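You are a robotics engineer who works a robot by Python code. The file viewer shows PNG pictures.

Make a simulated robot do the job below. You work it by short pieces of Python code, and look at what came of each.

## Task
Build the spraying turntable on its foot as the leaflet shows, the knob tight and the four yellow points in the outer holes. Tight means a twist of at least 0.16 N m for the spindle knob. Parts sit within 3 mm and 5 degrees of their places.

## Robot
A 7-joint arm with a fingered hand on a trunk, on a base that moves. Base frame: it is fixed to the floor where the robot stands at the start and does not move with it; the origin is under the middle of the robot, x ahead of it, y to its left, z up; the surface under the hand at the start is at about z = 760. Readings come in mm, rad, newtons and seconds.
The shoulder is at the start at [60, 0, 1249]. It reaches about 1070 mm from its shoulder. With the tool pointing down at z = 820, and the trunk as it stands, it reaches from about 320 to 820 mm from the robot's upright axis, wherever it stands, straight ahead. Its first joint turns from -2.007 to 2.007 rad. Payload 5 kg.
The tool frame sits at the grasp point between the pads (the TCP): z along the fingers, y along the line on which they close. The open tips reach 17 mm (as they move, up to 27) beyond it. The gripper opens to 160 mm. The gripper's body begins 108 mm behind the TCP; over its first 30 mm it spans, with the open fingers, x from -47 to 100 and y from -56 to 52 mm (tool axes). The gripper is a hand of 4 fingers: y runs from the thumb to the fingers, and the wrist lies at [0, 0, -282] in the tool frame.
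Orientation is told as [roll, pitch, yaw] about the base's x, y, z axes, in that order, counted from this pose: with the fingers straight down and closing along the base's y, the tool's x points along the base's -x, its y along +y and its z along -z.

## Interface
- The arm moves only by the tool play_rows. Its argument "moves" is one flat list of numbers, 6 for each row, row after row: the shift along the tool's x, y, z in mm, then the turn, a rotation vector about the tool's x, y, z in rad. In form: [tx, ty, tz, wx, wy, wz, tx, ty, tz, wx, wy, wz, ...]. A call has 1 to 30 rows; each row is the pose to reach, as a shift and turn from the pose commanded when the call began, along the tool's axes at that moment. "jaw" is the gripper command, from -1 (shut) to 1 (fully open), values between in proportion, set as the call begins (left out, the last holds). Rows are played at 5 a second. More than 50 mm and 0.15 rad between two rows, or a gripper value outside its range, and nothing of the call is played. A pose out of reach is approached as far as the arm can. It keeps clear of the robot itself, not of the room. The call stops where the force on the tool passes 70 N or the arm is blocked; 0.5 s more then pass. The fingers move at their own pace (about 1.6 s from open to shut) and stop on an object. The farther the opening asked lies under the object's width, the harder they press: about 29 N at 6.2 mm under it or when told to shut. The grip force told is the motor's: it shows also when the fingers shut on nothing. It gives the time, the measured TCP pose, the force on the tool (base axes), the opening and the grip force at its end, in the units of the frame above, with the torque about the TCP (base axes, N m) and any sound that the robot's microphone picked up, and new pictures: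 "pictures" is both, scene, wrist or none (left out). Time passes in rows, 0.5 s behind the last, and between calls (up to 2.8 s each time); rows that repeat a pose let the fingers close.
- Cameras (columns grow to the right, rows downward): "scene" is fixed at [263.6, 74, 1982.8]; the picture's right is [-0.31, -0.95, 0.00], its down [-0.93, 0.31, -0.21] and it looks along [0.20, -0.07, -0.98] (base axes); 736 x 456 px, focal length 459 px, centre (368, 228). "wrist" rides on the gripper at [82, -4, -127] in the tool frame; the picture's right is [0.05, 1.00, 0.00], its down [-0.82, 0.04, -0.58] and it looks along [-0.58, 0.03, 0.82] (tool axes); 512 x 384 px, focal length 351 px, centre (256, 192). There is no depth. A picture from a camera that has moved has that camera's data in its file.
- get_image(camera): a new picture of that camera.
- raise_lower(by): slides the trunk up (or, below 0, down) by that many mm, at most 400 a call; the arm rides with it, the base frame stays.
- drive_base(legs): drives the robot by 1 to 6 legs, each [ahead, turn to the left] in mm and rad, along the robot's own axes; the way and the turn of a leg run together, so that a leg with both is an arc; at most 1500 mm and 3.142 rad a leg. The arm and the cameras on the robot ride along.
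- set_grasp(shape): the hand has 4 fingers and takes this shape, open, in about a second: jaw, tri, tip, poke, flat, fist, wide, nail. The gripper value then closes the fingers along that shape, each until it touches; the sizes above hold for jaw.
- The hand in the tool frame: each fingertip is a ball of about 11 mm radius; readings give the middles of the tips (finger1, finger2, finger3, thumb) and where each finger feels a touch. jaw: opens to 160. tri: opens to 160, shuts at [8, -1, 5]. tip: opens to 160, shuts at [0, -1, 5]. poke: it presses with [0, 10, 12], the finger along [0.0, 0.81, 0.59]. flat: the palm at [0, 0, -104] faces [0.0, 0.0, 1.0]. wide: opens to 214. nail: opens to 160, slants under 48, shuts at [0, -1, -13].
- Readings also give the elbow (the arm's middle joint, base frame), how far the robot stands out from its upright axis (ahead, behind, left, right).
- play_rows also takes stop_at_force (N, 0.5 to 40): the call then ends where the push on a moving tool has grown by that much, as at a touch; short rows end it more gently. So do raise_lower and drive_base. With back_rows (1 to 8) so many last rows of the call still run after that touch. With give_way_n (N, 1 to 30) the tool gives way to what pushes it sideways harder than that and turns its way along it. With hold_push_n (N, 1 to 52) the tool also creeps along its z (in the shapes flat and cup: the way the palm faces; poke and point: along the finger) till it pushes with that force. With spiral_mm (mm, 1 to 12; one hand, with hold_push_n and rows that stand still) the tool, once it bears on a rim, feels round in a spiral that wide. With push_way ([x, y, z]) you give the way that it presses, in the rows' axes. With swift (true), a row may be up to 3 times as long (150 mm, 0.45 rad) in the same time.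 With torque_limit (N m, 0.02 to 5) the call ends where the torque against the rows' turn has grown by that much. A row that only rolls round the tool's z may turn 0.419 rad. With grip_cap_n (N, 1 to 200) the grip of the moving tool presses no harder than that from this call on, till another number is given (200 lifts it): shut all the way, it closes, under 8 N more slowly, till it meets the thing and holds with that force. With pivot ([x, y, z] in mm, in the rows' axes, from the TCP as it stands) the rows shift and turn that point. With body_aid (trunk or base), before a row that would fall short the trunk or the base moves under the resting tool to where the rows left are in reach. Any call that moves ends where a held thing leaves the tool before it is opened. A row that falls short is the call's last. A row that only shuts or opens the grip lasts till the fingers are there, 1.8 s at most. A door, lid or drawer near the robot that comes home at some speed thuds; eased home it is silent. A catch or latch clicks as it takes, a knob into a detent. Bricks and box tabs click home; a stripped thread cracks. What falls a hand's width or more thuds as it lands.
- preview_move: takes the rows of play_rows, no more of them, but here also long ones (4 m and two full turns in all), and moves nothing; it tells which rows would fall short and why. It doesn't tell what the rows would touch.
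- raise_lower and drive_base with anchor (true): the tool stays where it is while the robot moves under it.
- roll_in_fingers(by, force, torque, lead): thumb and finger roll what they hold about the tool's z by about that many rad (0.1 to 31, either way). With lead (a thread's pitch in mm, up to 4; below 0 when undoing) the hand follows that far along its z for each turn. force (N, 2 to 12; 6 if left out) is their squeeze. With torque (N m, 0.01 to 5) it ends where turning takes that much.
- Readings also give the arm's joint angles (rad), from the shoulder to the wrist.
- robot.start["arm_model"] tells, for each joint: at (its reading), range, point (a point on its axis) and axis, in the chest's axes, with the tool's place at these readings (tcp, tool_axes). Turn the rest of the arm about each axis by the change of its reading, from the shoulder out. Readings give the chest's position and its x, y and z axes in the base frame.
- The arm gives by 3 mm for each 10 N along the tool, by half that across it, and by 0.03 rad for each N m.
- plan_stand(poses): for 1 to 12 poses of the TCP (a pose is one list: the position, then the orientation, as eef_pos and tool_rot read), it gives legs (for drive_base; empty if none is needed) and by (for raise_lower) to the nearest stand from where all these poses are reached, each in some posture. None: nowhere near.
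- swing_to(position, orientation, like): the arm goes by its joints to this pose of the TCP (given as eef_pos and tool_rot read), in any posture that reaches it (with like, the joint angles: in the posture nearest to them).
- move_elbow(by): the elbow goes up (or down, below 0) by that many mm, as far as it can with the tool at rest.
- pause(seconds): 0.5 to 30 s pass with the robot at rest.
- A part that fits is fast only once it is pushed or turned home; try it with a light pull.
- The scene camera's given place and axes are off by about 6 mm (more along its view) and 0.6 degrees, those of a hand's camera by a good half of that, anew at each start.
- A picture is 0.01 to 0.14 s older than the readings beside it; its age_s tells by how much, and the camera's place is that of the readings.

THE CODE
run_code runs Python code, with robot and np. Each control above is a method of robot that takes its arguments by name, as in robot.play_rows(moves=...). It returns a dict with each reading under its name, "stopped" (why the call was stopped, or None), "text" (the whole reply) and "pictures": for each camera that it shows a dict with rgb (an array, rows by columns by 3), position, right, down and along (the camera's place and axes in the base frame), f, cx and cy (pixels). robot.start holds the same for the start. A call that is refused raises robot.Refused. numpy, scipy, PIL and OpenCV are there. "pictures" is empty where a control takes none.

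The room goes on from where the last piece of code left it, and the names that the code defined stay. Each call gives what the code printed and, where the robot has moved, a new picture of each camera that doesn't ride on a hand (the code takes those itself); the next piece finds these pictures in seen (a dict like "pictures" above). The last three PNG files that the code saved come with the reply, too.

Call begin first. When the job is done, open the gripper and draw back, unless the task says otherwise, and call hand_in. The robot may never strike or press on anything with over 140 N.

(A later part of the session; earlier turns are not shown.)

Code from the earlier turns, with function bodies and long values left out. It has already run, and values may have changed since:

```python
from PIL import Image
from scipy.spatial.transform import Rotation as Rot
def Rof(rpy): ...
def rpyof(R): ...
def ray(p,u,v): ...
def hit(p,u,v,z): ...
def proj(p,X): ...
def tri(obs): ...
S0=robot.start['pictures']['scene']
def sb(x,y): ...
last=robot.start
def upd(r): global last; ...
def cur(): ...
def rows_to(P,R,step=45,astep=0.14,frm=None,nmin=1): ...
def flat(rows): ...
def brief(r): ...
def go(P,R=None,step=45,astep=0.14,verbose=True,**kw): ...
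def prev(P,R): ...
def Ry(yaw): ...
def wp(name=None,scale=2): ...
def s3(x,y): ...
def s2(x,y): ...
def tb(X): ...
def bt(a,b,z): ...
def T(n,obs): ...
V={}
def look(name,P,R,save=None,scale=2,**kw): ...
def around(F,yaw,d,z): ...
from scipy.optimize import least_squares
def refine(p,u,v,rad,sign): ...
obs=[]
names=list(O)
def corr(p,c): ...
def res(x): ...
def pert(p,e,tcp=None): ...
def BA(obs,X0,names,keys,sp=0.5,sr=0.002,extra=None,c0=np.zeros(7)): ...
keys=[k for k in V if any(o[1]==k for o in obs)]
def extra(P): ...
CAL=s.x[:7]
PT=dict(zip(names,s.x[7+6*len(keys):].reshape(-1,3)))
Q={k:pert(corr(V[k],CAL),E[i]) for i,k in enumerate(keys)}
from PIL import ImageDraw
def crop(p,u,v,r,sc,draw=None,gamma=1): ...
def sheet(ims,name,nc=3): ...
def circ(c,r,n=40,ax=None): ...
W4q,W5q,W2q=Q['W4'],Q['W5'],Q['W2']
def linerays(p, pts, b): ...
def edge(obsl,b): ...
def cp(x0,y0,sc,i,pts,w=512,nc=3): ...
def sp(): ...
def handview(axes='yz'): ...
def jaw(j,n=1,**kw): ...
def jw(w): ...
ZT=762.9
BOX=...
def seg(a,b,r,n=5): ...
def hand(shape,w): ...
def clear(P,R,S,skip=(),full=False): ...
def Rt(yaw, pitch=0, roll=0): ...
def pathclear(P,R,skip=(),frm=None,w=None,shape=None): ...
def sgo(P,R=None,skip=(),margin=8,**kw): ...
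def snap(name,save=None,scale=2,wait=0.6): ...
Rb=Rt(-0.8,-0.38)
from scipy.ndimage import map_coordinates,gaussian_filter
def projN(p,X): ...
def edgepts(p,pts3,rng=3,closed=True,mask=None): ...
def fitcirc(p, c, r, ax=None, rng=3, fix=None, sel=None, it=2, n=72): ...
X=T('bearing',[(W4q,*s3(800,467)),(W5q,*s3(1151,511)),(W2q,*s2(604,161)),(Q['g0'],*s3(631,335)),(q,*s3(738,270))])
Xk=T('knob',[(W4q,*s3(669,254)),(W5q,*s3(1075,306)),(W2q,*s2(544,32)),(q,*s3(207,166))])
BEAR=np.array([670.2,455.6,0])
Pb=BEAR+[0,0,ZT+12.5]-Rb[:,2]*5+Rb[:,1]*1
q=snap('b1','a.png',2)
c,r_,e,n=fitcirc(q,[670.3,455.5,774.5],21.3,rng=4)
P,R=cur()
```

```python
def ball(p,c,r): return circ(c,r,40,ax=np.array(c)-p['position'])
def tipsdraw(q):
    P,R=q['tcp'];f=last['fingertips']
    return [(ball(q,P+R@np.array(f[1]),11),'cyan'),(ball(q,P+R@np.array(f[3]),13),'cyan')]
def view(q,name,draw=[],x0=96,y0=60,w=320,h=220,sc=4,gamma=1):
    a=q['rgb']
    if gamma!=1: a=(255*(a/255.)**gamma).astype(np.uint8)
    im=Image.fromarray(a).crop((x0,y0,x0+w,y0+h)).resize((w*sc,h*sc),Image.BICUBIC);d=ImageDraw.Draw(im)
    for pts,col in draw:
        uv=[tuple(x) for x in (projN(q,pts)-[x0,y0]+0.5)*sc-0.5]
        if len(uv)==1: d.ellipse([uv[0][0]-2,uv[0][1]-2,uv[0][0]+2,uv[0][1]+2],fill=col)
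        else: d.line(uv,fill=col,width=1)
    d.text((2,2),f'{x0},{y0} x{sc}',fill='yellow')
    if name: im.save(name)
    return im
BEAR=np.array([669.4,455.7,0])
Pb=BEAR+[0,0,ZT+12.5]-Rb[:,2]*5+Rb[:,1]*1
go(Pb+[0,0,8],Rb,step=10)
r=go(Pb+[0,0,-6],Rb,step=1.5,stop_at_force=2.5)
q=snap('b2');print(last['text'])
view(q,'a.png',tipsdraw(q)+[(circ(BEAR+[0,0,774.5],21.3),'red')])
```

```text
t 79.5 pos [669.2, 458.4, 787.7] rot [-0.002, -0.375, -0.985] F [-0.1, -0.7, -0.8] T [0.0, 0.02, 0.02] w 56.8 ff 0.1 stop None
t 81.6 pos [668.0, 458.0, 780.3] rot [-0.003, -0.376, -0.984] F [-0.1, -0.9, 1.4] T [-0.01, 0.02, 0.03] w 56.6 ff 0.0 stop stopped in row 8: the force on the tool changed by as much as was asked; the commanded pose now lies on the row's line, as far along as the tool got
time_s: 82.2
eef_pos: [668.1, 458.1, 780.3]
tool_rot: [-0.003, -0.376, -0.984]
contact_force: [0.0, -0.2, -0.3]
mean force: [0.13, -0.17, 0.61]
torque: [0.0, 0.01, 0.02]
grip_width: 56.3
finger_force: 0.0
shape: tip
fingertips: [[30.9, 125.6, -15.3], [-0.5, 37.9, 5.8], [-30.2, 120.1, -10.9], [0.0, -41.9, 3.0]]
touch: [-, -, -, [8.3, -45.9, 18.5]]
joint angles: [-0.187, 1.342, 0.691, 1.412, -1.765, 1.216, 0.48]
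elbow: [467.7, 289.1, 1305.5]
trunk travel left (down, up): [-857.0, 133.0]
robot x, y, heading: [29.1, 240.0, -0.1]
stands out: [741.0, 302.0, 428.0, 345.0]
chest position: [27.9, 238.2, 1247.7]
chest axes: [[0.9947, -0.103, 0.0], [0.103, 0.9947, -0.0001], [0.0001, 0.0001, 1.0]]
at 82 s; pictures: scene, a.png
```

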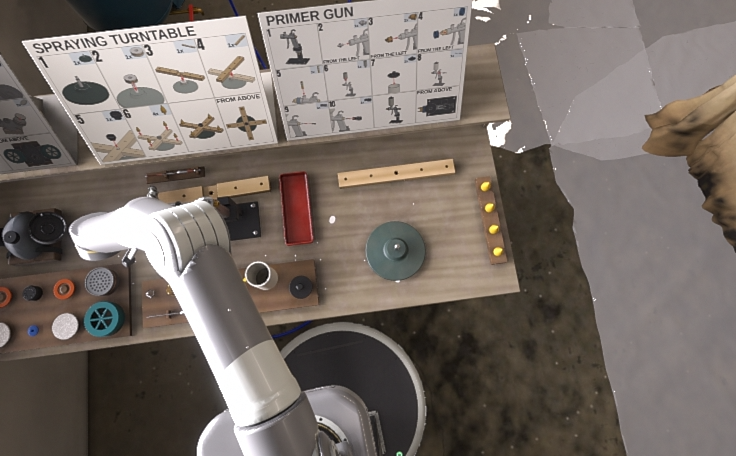

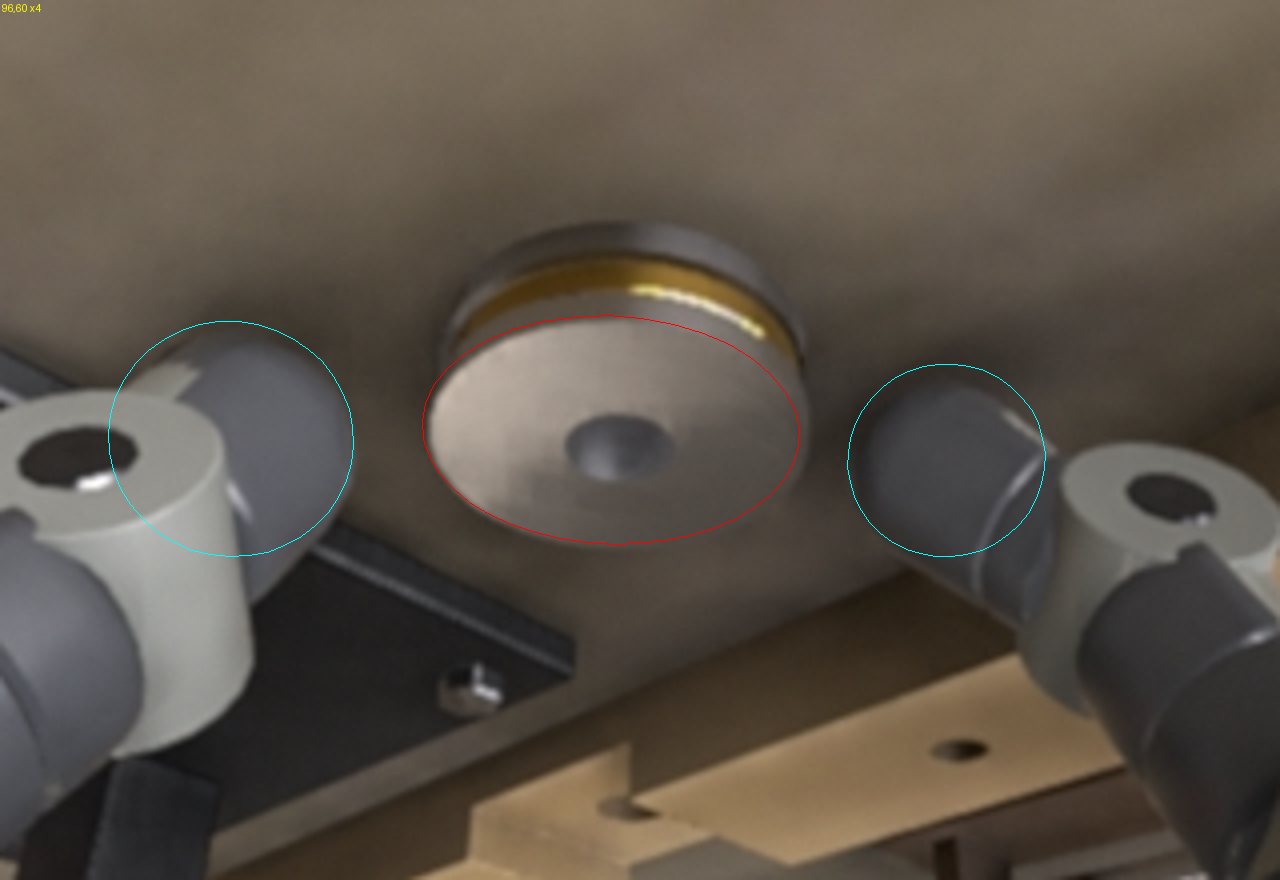

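```python
ZT=760.0
def extra(P):
    z=np.array([P[n][2] for n in P if n[0]=='s']);z2=np.array([P[n][2] for n in P if n[0] in 'AB' and n!='B3'])
    return np.r_[(z-z.mean())/0.1,(z2-z2.mean())/0.1,(z.mean()-ZT)/0.3]
s=BA(obs,np.array([PT[n] for n in names]),names,keys,extra=extra,c0=CAL)
CAL=s.x[:7];print(np.round(CAL,5).tolist(),np.sqrt(np.mean(s.fun[:2*len(obs)]**2))*0.2)
E=s.x[7:7+6*len(keys)].reshape(-1,6)
PT=dict(zip(names,s.x[7+6*len(keys):].reshape(-1,3)))
for n in names: print(n,PT[n],tb(PT[n]))
Q={k:corr(V[k],CAL) for k in V}
Q.update({k:pert(corr(V[k],CAL),E[i]) for i,k in enumerate(keys)})
for k in ['b0','b1','b2']:
    print(fitcirc(Q[k],[669.8,455.7,772],21.2,rng=5))
for n in BOX:
    b=list(BOX[n]);b[4]-=3;BOX[n]=tuple(b)
view(Q['b2'],'a.png',tipsdraw(Q['b2']))
r=jaw(-1,n=8,grip_cap_n=7);print(r['text'])
q=snap('b3');view(q,'b.png',tipsdraw(q))
```

```text
[3.95331, -2.1892, -1.32468, 0.00243, -0.00108, -0.00033, -4e-05] 0.07881677147306079
sA [ 543.038 -153.71   760.118] [562.046 -51.197 760.118]
sBig [568.146  70.399 760.088] [545.502 173.706 760.088]
sC [435.409  20.859 760.095] [424.143 100.595 760.095]
sD [519.275 126.822 760.09 ] [487.086 220.177 760.09 ]
sE [472.962 131.853 760.095] [440.638 216.603 760.095]
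sF [394.583 141.383 760.099] [361.843 211.552 760.099]
sG [528.177 268.251 760.123] [469.82  360.83  760.123]
A1 [ 612.371 -272.623  779.62 ] [ 652.07  -155.327  779.62 ]
A2 [ 624.397 -203.818  779.641] [651.234 -85.485 779.641]
A3 [ 636.682 -134.886  779.638] [650.63  -15.469 779.638]
A4 [649.019 -66.213 779.633] [650.124  54.302 779.633]
A5 [661.388   2.618 779.656] [649.621 124.234 779.656]
B1 [717.909 225.433 779.607] [664.191 353.643 779.607]
B4 [748.776 432.853 779.641] [656.377 563.201 779.641]
B5 [758.949 502.085 779.638] [653.642 633.123 779.638]
(array([670.742, 454.832, 772.   ]), np.float64(21.333709890630804), np.float64(0.09987198688188315), np.int64(71))
(array([669.048, 455.516, 772.   ]), np.float64(21.442170327910045), np.float64(0.07022138022241009), np.int64(65))
(array([671.118, 454.572, 772.   ]), np.float64(21.531006220672754), np.float64(0.057213230242087576), np.int64(66))
jaw -1 w 38.4 ff 3.2 [[30.4, 108.9, -2.8], [-0.2, 28.7, 6.3], [-30.2, 110.1, -3.5], [0.5, -30.6, 4.0]] None
time_s: 84.9
eef_pos: [668.2, 458.2, 780.6]
tool_rot: [-0.003, -0.376, -0.984]
contact_force: [0.4, -0.5, 1.2]
mean force: [-0.3, -0.26, 1.3]
torque: [-0.03, 0.07, 0.04]
grip_width: 38.4
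finger_force: 3.2
shape: tip
fingertips: [[30.4, 108.9, -2.8], [-0.2, 28.7, 6.3], [-30.2, 110.1, -3.5], [0.5, -30.6, 4.0]]
touch: [-, [0.7, 21.3, 5.5], -, [3.4, -25.2, 10.9]]
joint angles: [-0.187, 1.342, 0.691, 1.412, -1.763, 1.216, 0.48]
elbow: [467.7, 289.1, 1305.5]
joints allow a turn about the tool's z of: [2.618, -3.491]
trunk travel left (down, up): [-857.0, 133.0]
robot x, y, heading: [29.2, 240.0, -0.1]
stands out: [735.0, 302.0, 429.0, 345.0]
chest position: [27.9, 238.2, 1247.7]
chest axes: [[0.9947, -0.103, 0.0], [0.103, 0.9947, -0.0001], [0.0, 0.0001, 1.0]]
at 86 s; pictures: scene, a.png, b.png
```

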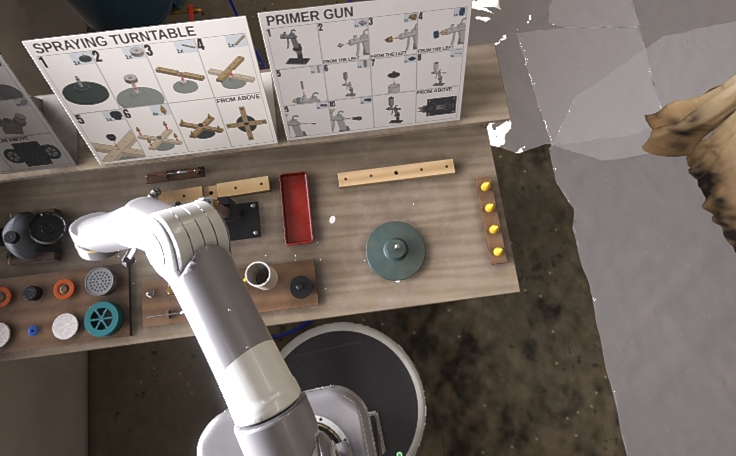

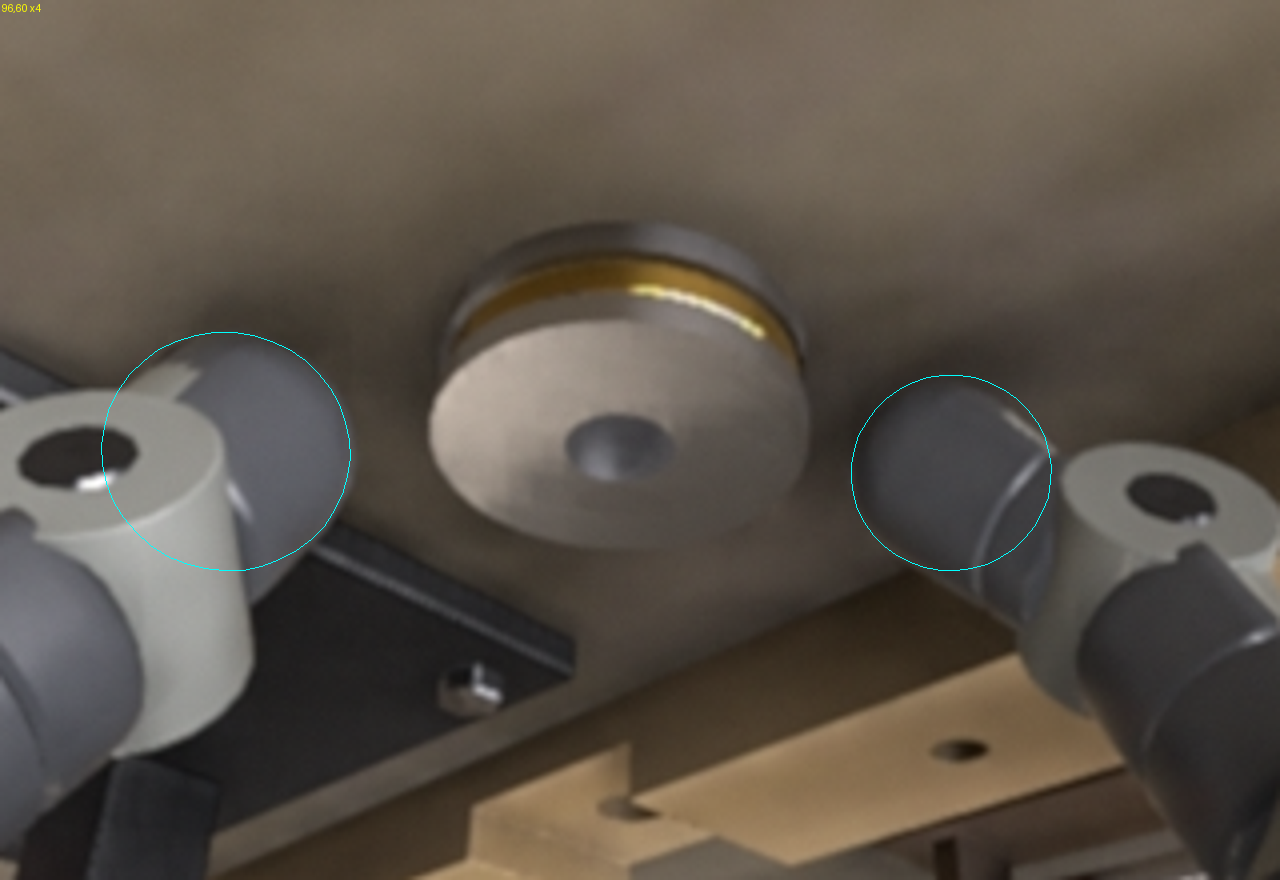

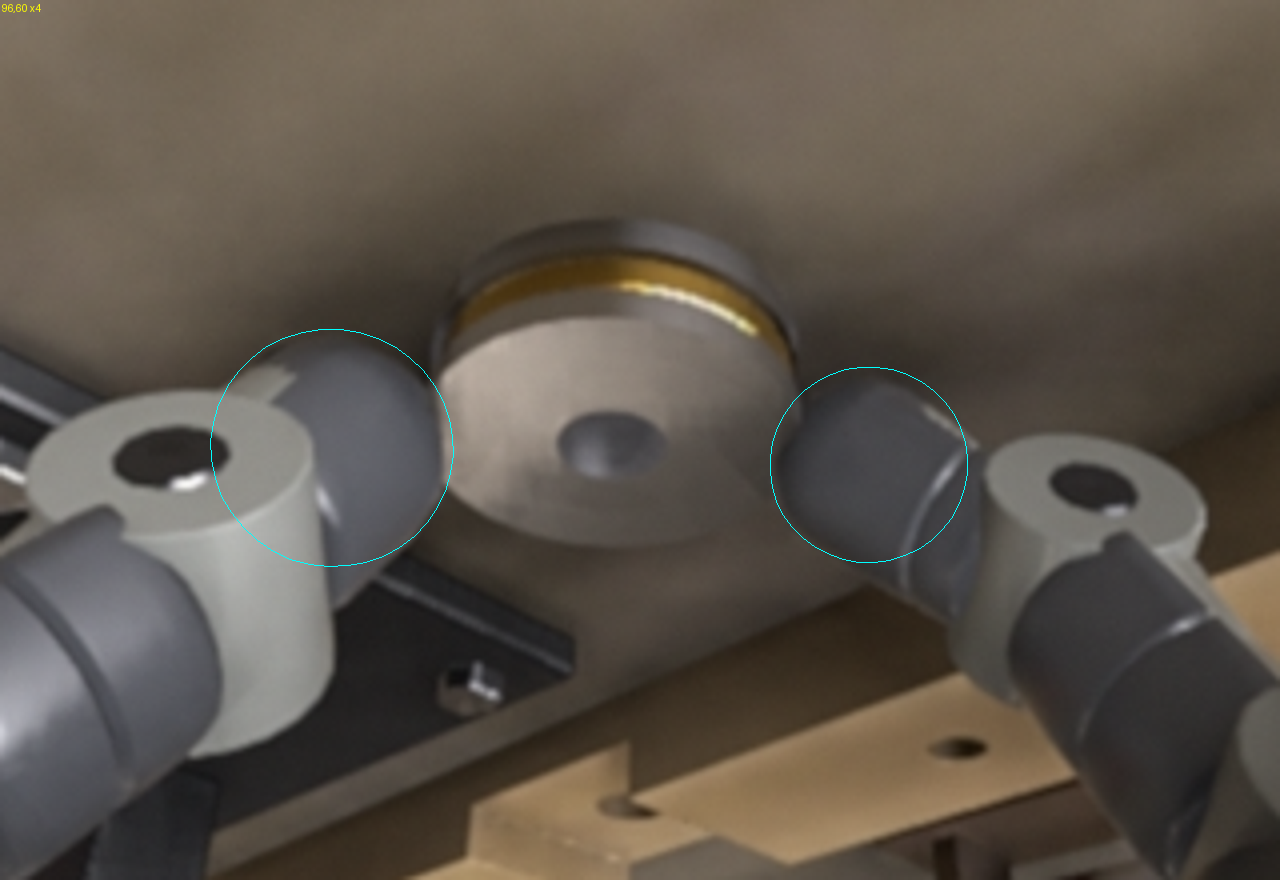

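```python
def rel(dw,n=1,rot=None,**kw):
    P,R=cur();d=R.T@np.array(dw,float);w=np.zeros(3) if rot is None else R.T@np.array(rot,float)
    rows=[list(np.r_[d,w]*(i+1)/n) for i in range(n)]
    r=upd(robot.play_rows(moves=flat(rows),**kw));brief(r);print('  touch',r.get('touch'),r.get('sound',''));return r
r=upd(robot.pause(seconds=1));brief(r)
r=rel([0,0,7],4)
q=snap('b4');view(q,'b.png',tipsdraw(q));print(last['text'])
```

```text
t 86.5 pos [668.1, 458.2, 780.6] rot [-0.005, -0.376, -0.984] F [0.8, -0.5, 1.3] T [-0.04, 0.07, 0.02] w 38.1 ff 3.6 stop None
t 87.8 pos [667.0, 458.2, 787.0] rot [-0.003, -0.376, -0.984] F [-0.5, 1.4, -1.1] T [-0.01, 0.02, -0.01] w 35.8 ff 2.8 stop None
  touch [None, [0.6, 18.7, 6.5], None, [3.4, -21.7, 12.1]] 
time_s: 88.4
eef_pos: [666.8, 458.2, 787.3]
tool_rot: [-0.003, -0.376, -0.984]
contact_force: [0.6, -0.2, 0.8]
mean force: [0.05, -0.03, 0.02]
torque: [-0.01, 0.01, 0.0]
grip_width: 33.8
finger_force: 3.8
shape: tip
fingertips: [[30.4, 108.9, -2.8], [-0.4, 26.9, 6.2], [-31.1, 109.6, -4.1], [-0.2, -28.1, 3.9]]
touch: [-, [0.9, 18.5, 7.6], -, [2.4, -22.5, 12.6]]
joint angles: [-0.183, 1.326, 0.693, 1.428, -1.759, 1.22, 0.48]
elbow: [466.2, 286.5, 1312.3]
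trunk travel left (down, up): [-857.0, 133.0]
robot x, y, heading: [29.2, 240.0, -0.1]
stands out: [734.0, 302.0, 428.0, 345.0]
chest position: [27.9, 238.2, 1247.7]
chest axes: [[0.9947, -0.103, 0.0], [0.103, 0.9947, -0.0002], [0.0001, 0.0002, 1.0]]
at 88 s; pictures: scene, b.png
```

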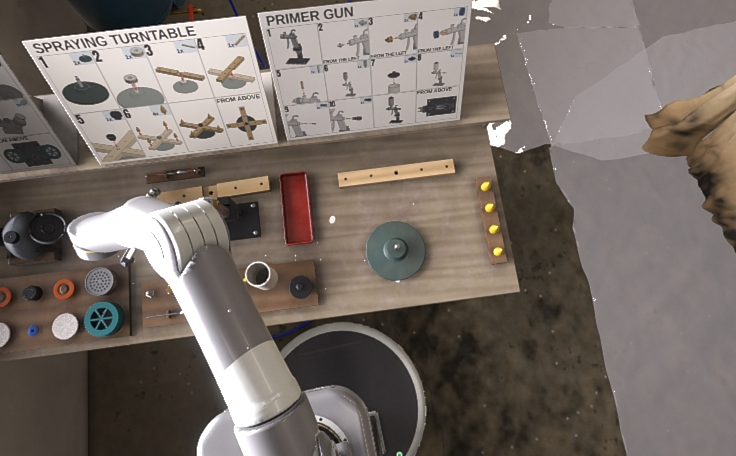

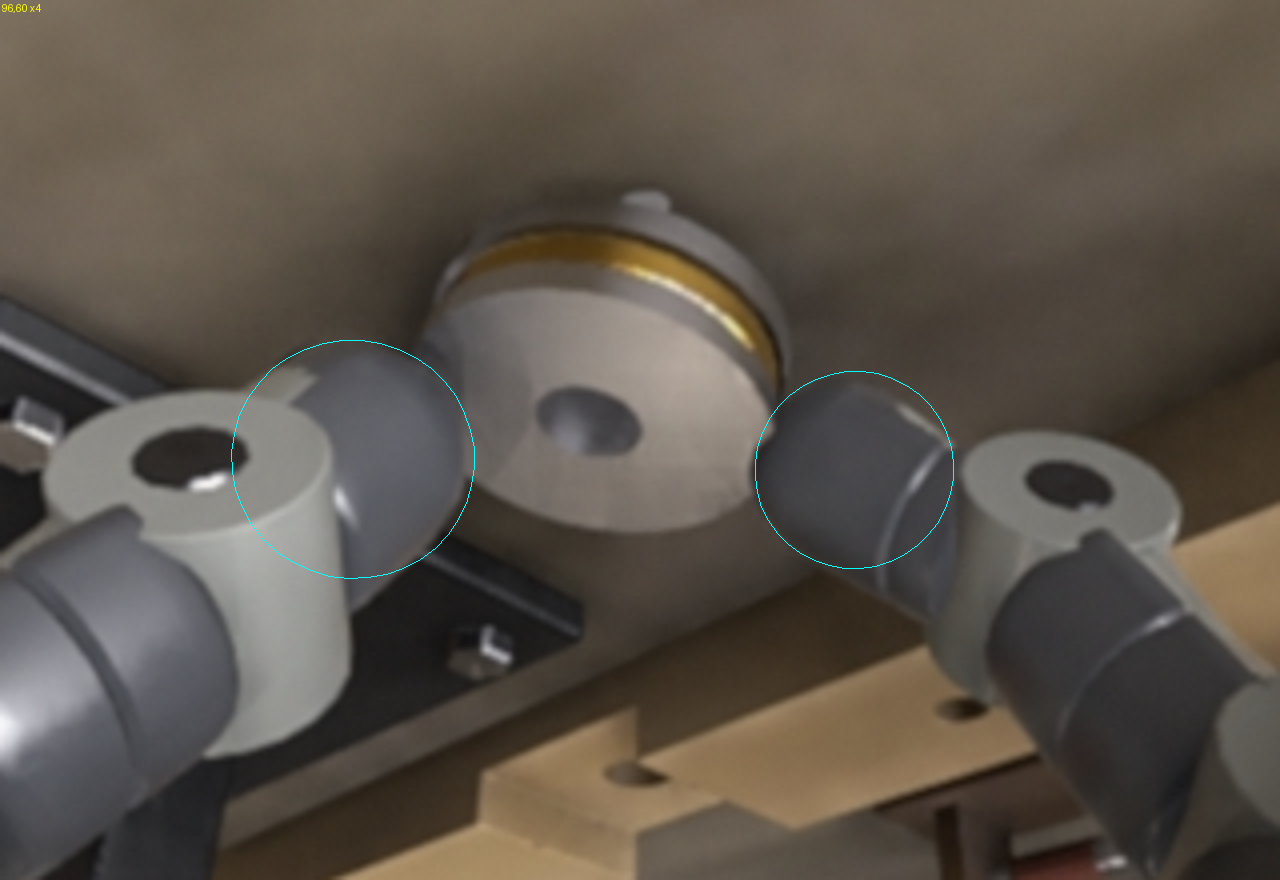

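```python
r=rel([0,0,-3],2)
jaw(jw(50),n=3)
q=snap('b5');view(q,'b.png',tipsdraw(q));print(last['text'])
c,r_,e,n=fitcirc(q,[670.5,455,772],21.4,rng=6,it=3);print(c,r_,e,n,tb(c))
```

```text
t 89.3 pos [667.8, 458.7, 786.3] rot [-0.005, -0.377, -0.983] F [-1.4, 0.0, 7.4] T [-0.08, 0.16, -0.01] w 32.5 ff 4.8 stop None
  touch [None, [0.8, 17.8, 6.9], None, [2.2, -21.9, 11.2]] 
jaw -0.375 w 49.7 ff 0.1 [[30.1, 122.0, -12.9], [0.0, 34.7, 6.5], [-29.7, 124.9, -14.7], [0.6, -38.2, 4.2]] None
time_s: 92.5
eef_pos: [667.3, 459.6, 786.1]
tool_rot: [-0.002, -0.375, -0.985]
contact_force: [0.0, -0.4, 0.1]
mean force: [-0.08, -0.26, -0.26]
torque: [0.0, 0.0, -0.01]
grip_width: 49.7
finger_force: 0.0
shape: tip
fingertips: [[30.1, 122.0, -12.9], [0.0, 34.7, 6.5], [-29.7, 124.9, -14.7], [0.6, -38.2, 4.2]]
joint angles: [-0.185, 1.326, 0.691, 1.424, -1.756, 1.218, 0.48]
elbow: [465.7, 285.5, 1313.1]
trunk travel left (down, up): [-857.0, 133.0]
robot x, y, heading: [29.2, 240.0, -0.1]
stands out: [743.0, 302.0, 429.0, 345.0]
chest position: [28.0, 238.2, 1247.7]
chest axes: [[0.9947, -0.103, -0.0001], [0.103, 0.9947, -0.0002], [0.0001, 0.0002, 1.0]]
[666.71  454.041 772.   ] 21.199304961350634 0.06273347809710117 66 [571.814 568.932 772.   ]
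at 93 s; pictures: scene, b.png
```

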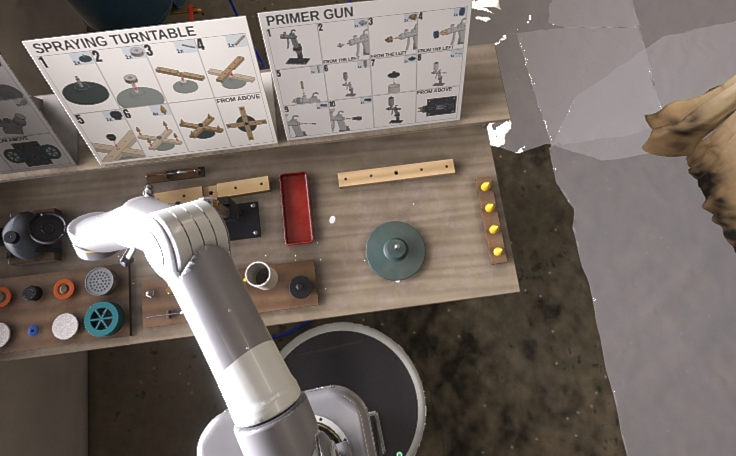

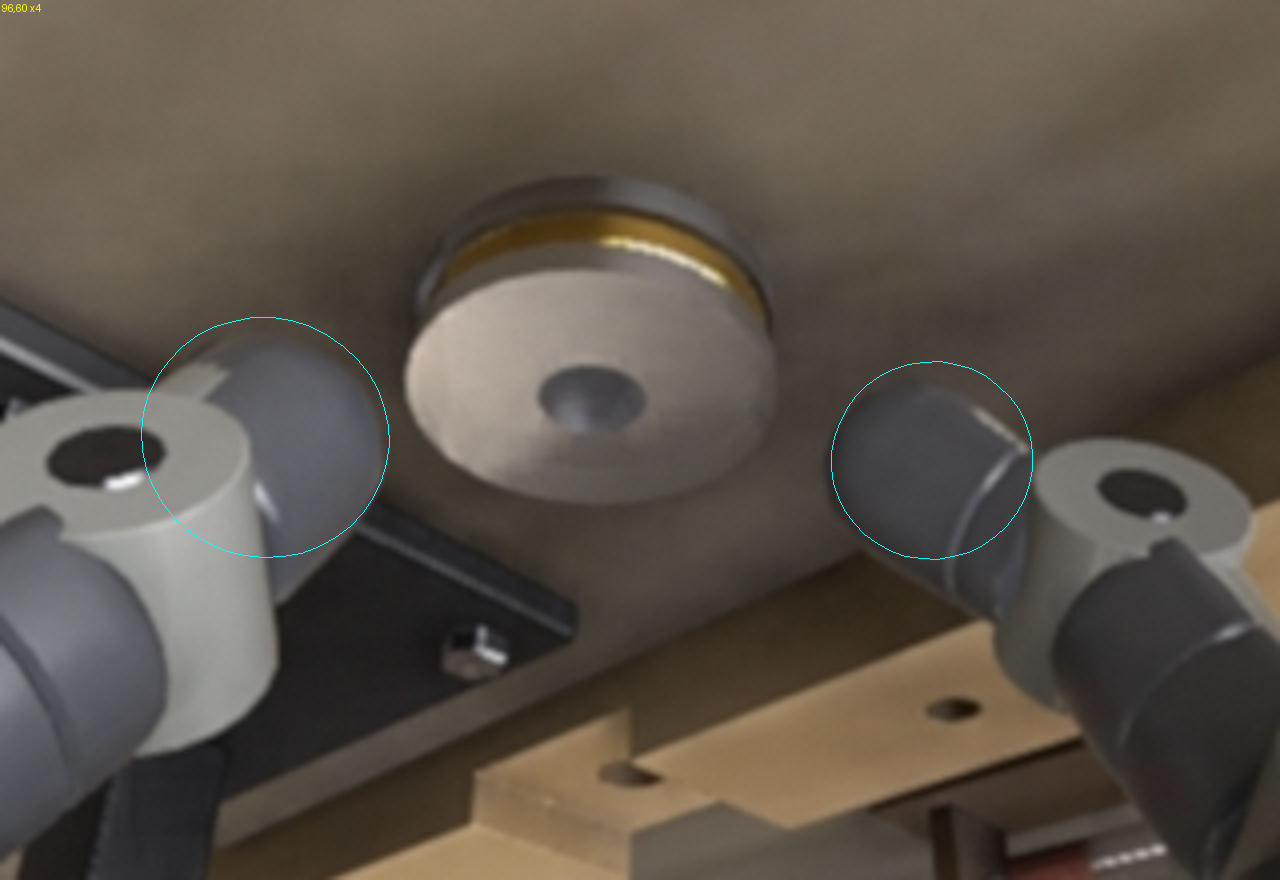

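```python
for u,v in [(66,212),(69,262),(62,208)]: print(tb(hit(S0,u,v,780)))
print(tb(hit(Q['g0'],*s3(1400,60),790)),tb(hit(Q['g0'],*s3(1400,140),790)))
BEAR=np.array([c[0],c[1],0])
Pb=BEAR+[0,0,780.8-4.6]-Rb[:,2]*5+Rb[:,1]*1
go(Pb+[0,0,3],Rb,step=3)
r=go(Pb+[0,0,-2],Rb,step=1.5,stop_at_force=2.0)
r=jaw(jw(36),n=5,grip_cap_n=4)
r=rel(bt(-4,25,0.3),6)
q=snap('b6');view(q,'b.png',tipsdraw(q));print(last['text'])
```

```text
[658.302 889.273 780.   ]
[519.836 880.501 780.   ]
[671.016 900.082 780.   ]
[537.021 885.028 790.   ] [566.478 887.45  790.   ]
t 93.4 pos [666.1, 453.6, 781.7] rot [-0.005, -0.389, -0.984] F [0.4, -0.3, -0.1] T [0.02, 0.02, 0.01] w 49.7 ff 0.1 stop None
t 94.6 pos [667.4, 455.2, 780.0] rot [0.003, -0.383, -0.988] F [-0.7, 0.0, 1.5] T [-0.01, 0.05, -0.02] w 49.5 ff 0.0 stop stopped in row 3: the force on the tool changed by as much as was asked; the commanded pose now lies on the row's line, as far along as the tool got
jaw -0.55 w 38.0 ff 4.0 [[29.8, 113.6, -6.3], [0.2, 28.2, 5.8], [-30.0, 106.1, -1.6], [-0.8, -31.6, 3.6]] None
t 97.9 pos [666.9, 480.2, 779.5] rot [0.001, -0.384, -0.985] F [0.8, -0.3, 1.3] T [-0.03, 0.07, 0.0] w 38.0 ff 5.0 stop None
  touch [None, [1.2, 20.7, 6.1], None, [1.9, -22.7, 8.0]] 
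time_s: 98.5
eef_pos: [667.0, 480.1, 779.6]
tool_rot: [0.004, -0.383, -0.985]
contact_force: [-1.4, -0.5, 1.8]
mean force: [-0.13, 0.01, 0.92]
torque: [-0.01, 0.01, 0.0]
grip_width: 38.0
finger_force: 3.8
shape: tip
fingertips: [[29.8, 113.6, -6.3], [0.2, 28.2, 5.8], [-30.0, 106.1, -1.6], [-0.8, -31.6, 3.6]]
touch: [-, [1.3, 19.6, 7.0], -, [2.6, -23.1, 7.6]]
joint angles: [-0.237, 1.351, 0.682, 1.372, -1.745, 1.229, 0.482]
elbow: [469.4, 310.7, 1300.2]
trunk travel left (down, up): [-857.0, 133.0]
robot x, y, heading: [29.1, 240.0, -0.1]
stands out: [729.0, 302.0, 451.0, 345.0]
chest position: [27.9, 238.2, 1247.7]
chest axes: [[0.9947, -0.103, 0.0], [0.103, 0.9947, -0.0001], [0.0, 0.0001, 1.0]]
at 99 s; pictures: scene, b.png
```

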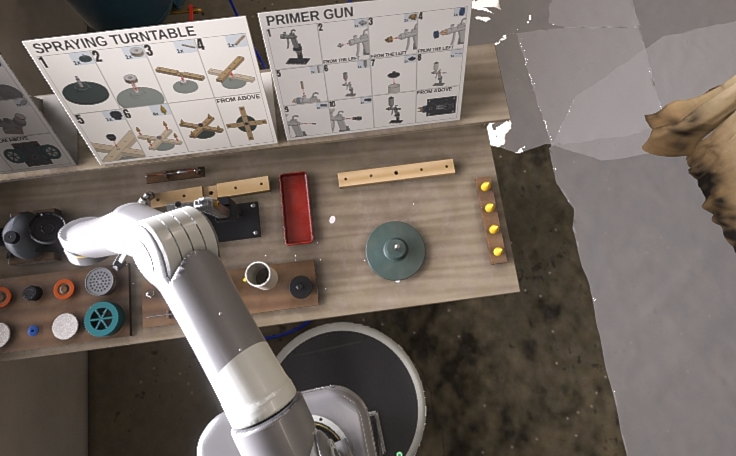

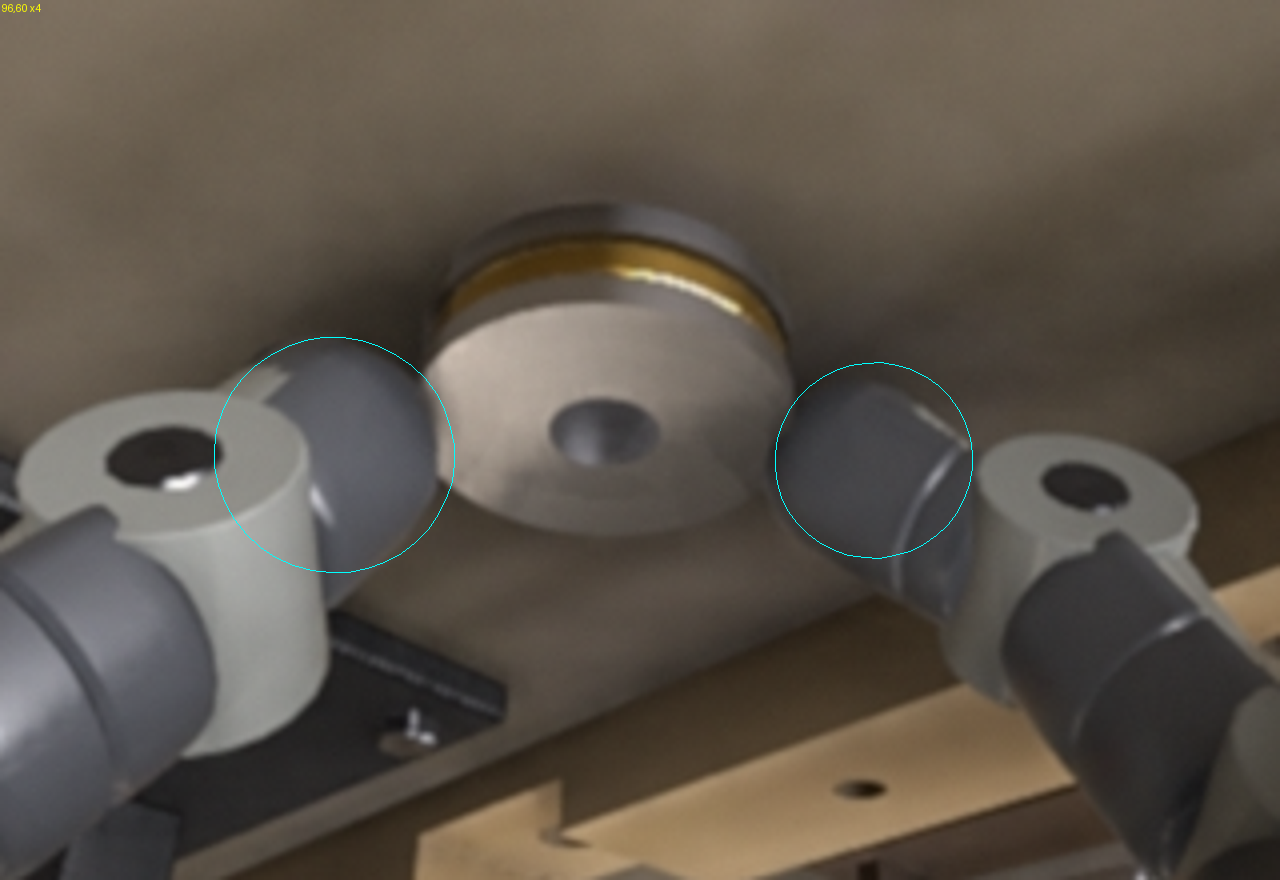

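```python
BOX['mask']=(470,680,875,1080,700,930)
r=rel(bt(-8,50,0),10)
jaw(jw(56),n=3)
q=snap('b7')
P,R=cur();c,r_,e,n=fitcirc(q,np.r_[(P+R@[1,-1,7])[:2],772],21.4,rng=6,it=3);print(c,r_,e,n,tb(c))
BEAR=np.array([c[0],c[1],0])
sgo(P+[0,0,40],R,margin=5)
sgo(BEAR+[0,0,830],Rt(0))
upd(robot.set_grasp(shape='nail'))
jaw(jw(50),n=2)
q=snap('b8','a.png');print(last['text'])
```

```text
t 100.9 pos [669.2, 530.5, 780.6] rot [0.005, -0.384, -0.989] F [-0.9, 0.3, 0.1] T [-0.01, -0.01, 0.02] w 38.1 ff 4.5 stop None
  touch [None, [1.0, 20.1, 7.1], None, [0.9, -20.2, 6.9]] 
jaw -0.3 w 55.5 ff 0.0 [[29.6, 122.8, -12.3], [-0.3, 38.2, 5.9], [-29.8, 123.3, -13.0], [0.2, -41.4, 4.5]] None
[668.44  527.548 772.   ] 21.584111978775834 0.07192264975078544 67 [559.993 641.503 772.   ]
t 104.0 pos [670.8, 530.6, 821.0] rot [0.004, -0.382, -0.986] F [0.1, 0.4, -0.7] T [-0.01, 0.03, 0.03] w 55.5 ff 0.0 stop None
t 105.9 pos [667.4, 526.8, 829.6] rot [0.006, 0.001, -0.187] F [0.1, 0.5, -0.5] T [0.01, 0.0, 0.01] w 55.5 ff 0.1 stop None
jaw -0.375 w 50.2 ff 0.1 [[29.8, 116.3, -7.7], [0.2, 35.6, -9.9], [-30.2, 122.6, -12.9], [-0.4, -36.8, -11.8]] None
time_s: 110.5
eef_pos: [667.4, 526.5, 829.6]
tool_rot: [0.004, -0.001, -0.188]
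contact_force: [-0.1, 0.4, 0.0]
mean force: [-0.04, 0.26, 0.19]
torque: [0.0, -0.01, -0.01]
grip_width: 50.1
finger_force: 0.1
shape: nail
fingertips: [[29.6, 121.3, -12.9], [0.2, 35.6, -9.9], [-29.3, 123.4, -15.1], [-0.4, -36.8, -11.8]]
joint angles: [-0.052, 1.358, 0.909, 1.318, -1.463, 1.185, -0.639]
elbow: [470.4, 241.9, 1305.8]
trunk travel left (down, up): [-857.0, 133.0]
robot x, y, heading: [29.1, 240.0, -0.1]
stands out: [674.0, 302.0, 494.0, 345.0]
chest position: [27.5, 237.1, 1246.9]
chest axes: [[0.9947, -0.103, -0.0001], [0.103, 0.9947, -0.0002], [0.0001, 0.0002, 1.0]]
at 111 s; pictures: scene, a.png
```

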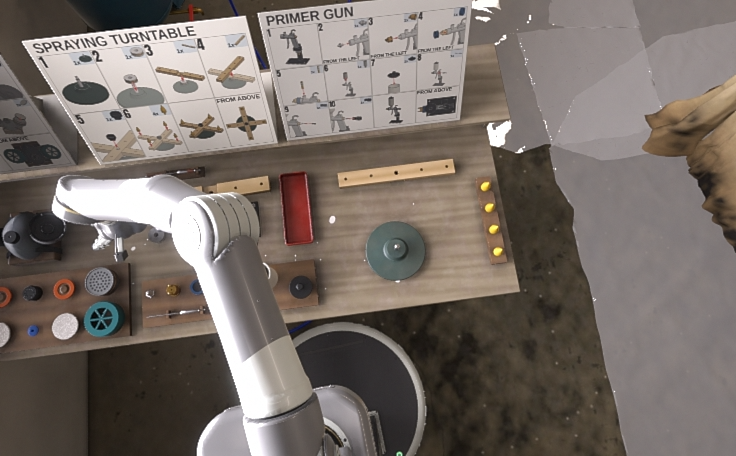

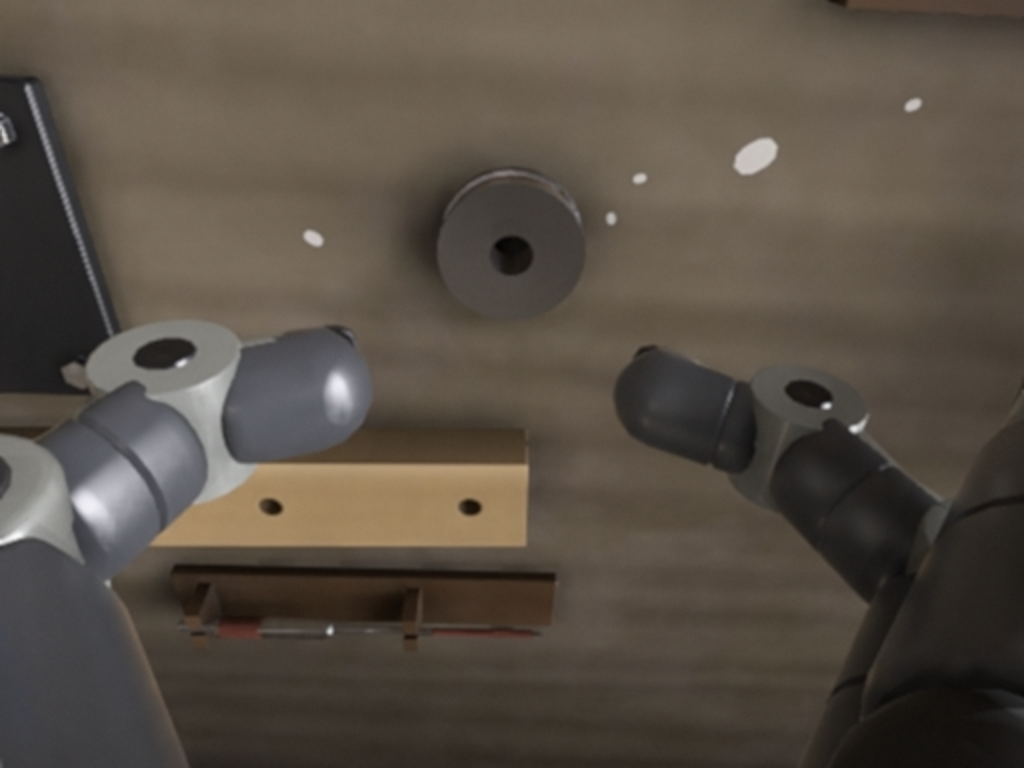

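```python
c,r_,e,n=fitcirc(q,BEAR+[0,0,772],21.4,rng=6,it=3);print(c,r_,e,n,tb(c))
BEAR=np.array([c[0],c[1],0])
go(BEAR+[0,0,782],Rt(0),step=15)
q=snap('b9')
c,r_,e,n=fitcirc(q,BEAR+[0,0,772],21.4,rng=6,it=3);P,R=cur();print(c,r_,e,n,R.T@(c-P))
d=c-P;d[2]=0
rel(d+[0,0,-8],3)
r=rel([0,0,-16],14,stop_at_force=2.5)
q=snap('b10');view(q,'b.png',tipsdraw(q));print(last['text'])
```

```text
[669.158 530.245 772.   ] 21.02348001257564 0.07064797491215735 70 [560.203 644.286 772.   ]
t 111.8 pos [670.9, 530.4, 781.8] rot [-0.005, 0.005, -0.191] F [-0.5, 0.2, 0.3] T [0.01, 0.04, -0.03] w 50.1 ff 0.1 stop None
[667.136 530.037 772.   ] 21.081184974640756 0.11679107051735471 67 [ 3.542 -1.211  9.924]
t 113.5 pos [665.6, 530.1, 773.8] rot [-0.005, 0.005, -0.191] F [-0.1, -0.1, 0.2] T [0.0, 0.02, -0.02] w 50.1 ff 0.1 stop None
  touch None 
t 116.9 pos [664.7, 530.9, 760.4] rot [-0.004, 0.003, -0.189] F [-0.6, -0.2, 0.7] T [0.03, -0.01, 0.0] w 49.5 ff 0.0 stop stopped in row 14: the force on the tool changed by as much as was asked; the commanded pose now lies on the row's line, as far along as the tool got
  touch [None, [-1.7, 29.5, 0.5], None, None] 
time_s: 117.5
eef_pos: [664.7, 530.8, 760.6]
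tool_rot: [-0.004, 0.003, -0.189]
contact_force: [-0.1, 0.1, 1.6]
mean force: [-0.19, -0.25, 1.57]
torque: [0.05, -0.02, 0.03]
grip_width: 49.7
finger_force: 0.1
shape: nail
fingertips: [[30.0, 123.2, -12.2], [-0.8, 34.9, -9.8], [-29.3, 123.4, -15.1], [-0.4, -36.8, -11.8]]
touch: [-, [-2.4, 29.9, 0.8], -, -]
joint angles: [-0.099, 1.478, 0.869, 1.229, -1.496, 1.127, -0.618]
elbow: [475.4, 262.7, 1256.4]
trunk travel left (down, up): [-855.0, 135.0]
robot x, y, heading: [29.2, 240.0, -0.1]
stands out: [671.0, 302.0, 499.0, 345.0]
chest position: [26.9, 237.8, 1246.1]
chest axes: [[0.9947, -0.103, 0.0], [0.103, 0.9947, -0.0001], [0.0, 0.0001, 1.0]]
at 118 s; pictures: scene, b.png
```

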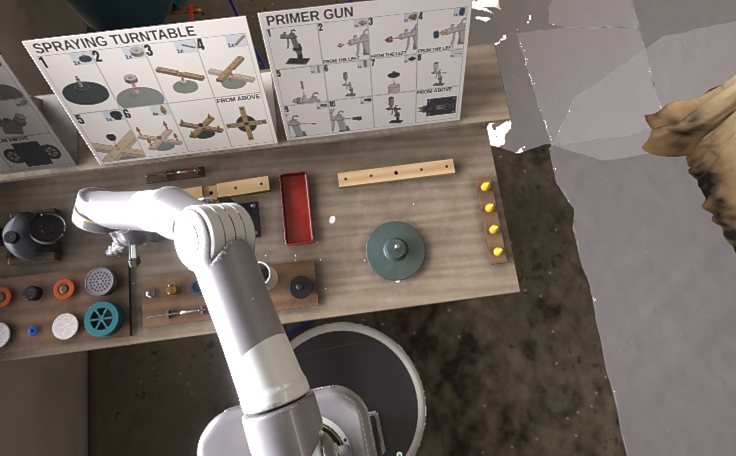

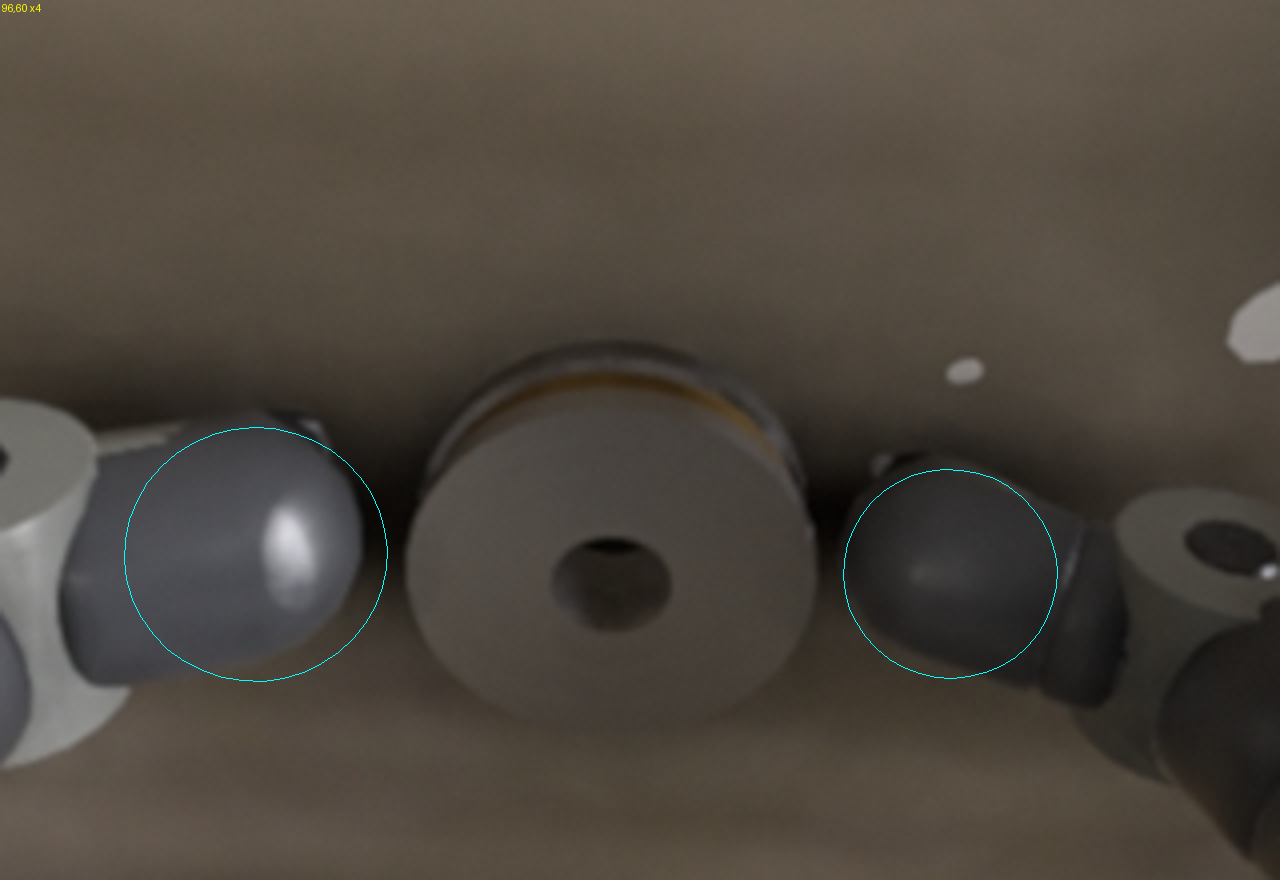

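```python
P,R=cur()
c,r_,e,n=fitcirc(q,np.r_[(P)[:2],771.8],21.2,rng=5,it=3);dt=R.T@(c-P);print(c,r_,e,n,dt)
if abs(dt[0])>0.8:
    r=upd(robot.play_rows(moves=[0,0,-1,0,0,0, float(dt[0]),float(dt[1])*0.5,-1,0,0,0, float(dt[0]),float(dt[1])*0.5,0,0,0,0]));brief(r)
r=jaw(-1,n=8,grip_cap_n=7,hold_push_n=3);brief(r);print(r.get('touch'))
q=snap('b11');view(q,'a.png',tipsdraw(q))
r=upd(robot.play_rows(moves=flat([[0,0,-3*(i+1),0,0,0] for i in range(5)])));brief(r)
q=snap('b12',wait=1.5);view(q,'b.png',tipsdraw(q));print(last['text'])
```

```text
[667.523 529.707 771.8  ] 21.41591686197549 0.10020582261707034 68 [ -2.944  -0.588 -11.207]
t 118.4 pos [667.0, 531.1, 760.9] rot [-0.005, 0.005, -0.189] F [0.8, 0.3, -0.1] T [-0.04, 0.01, -0.02] w 49.6 ff 0.1 stop None
jaw -1 w 36.1 ff 6.8 [[30.2, 107.6, -0.6], [0.2, 28.7, -11.8], [-30.1, 106.9, -0.4], [0.5, -30.6, -14.8]] None
t 121.3 pos [668.2, 532.2, 764.5] rot [0.022, 0.001, -0.19] F [0.4, 2.8, 7.2] T [0.8, -0.19, 0.01] w 36.1 ff 6.8 stop None
[[30.2, 108.0, 6.9], [1.6, 20.5, -12.0], [-30.1, 106.2, 6.7], [-1.2, -20.4, -14.7]]
t 123.4 pos [667.2, 531.9, 777.1] rot [-0.005, 0.002, -0.188] F [0.3, -0.4, -1.2] T [-0.04, -0.01, -0.02] w 36.1 ff 7.1 stop None
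time_s: 124.9
eef_pos: [667.3, 532.1, 777.1]
tool_rot: [-0.005, 0.002, -0.188]
contact_force: [-0.4, -0.1, -1.6]
mean force: [-0.15, 0.21, -1.09]
torque: [-0.01, -0.01, 0.01]
grip_width: 36.1
finger_force: 7.0
shape: nail
fingertips: [[30.6, 101.8, 2.5], [0.2, 28.7, -11.8], [-30.3, 94.4, 5.1], [0.5, -30.6, -14.8]]
touch: [-, [1.4, 20.7, -11.6], -, [-1.8, -20.9, -14.1]]
joint angles: [-0.094, 1.447, 0.871, 1.243, -1.478, 1.141, -0.632]
elbow: [473.8, 257.5, 1268.0]
trunk travel left (down, up): [-855.0, 135.0]
robot x, y, heading: [29.2, 240.0, -0.1]
stands out: [674.0, 302.0, 477.0, 345.0]
chest position: [27.1, 238.0, 1246.1]
chest axes: [[0.9947, -0.103, -0.0002], [0.103, 0.9947, -0.0002], [0.0002, 0.0002, 1.0]]
at 125 s; pictures: scene, a.png, b.png
```

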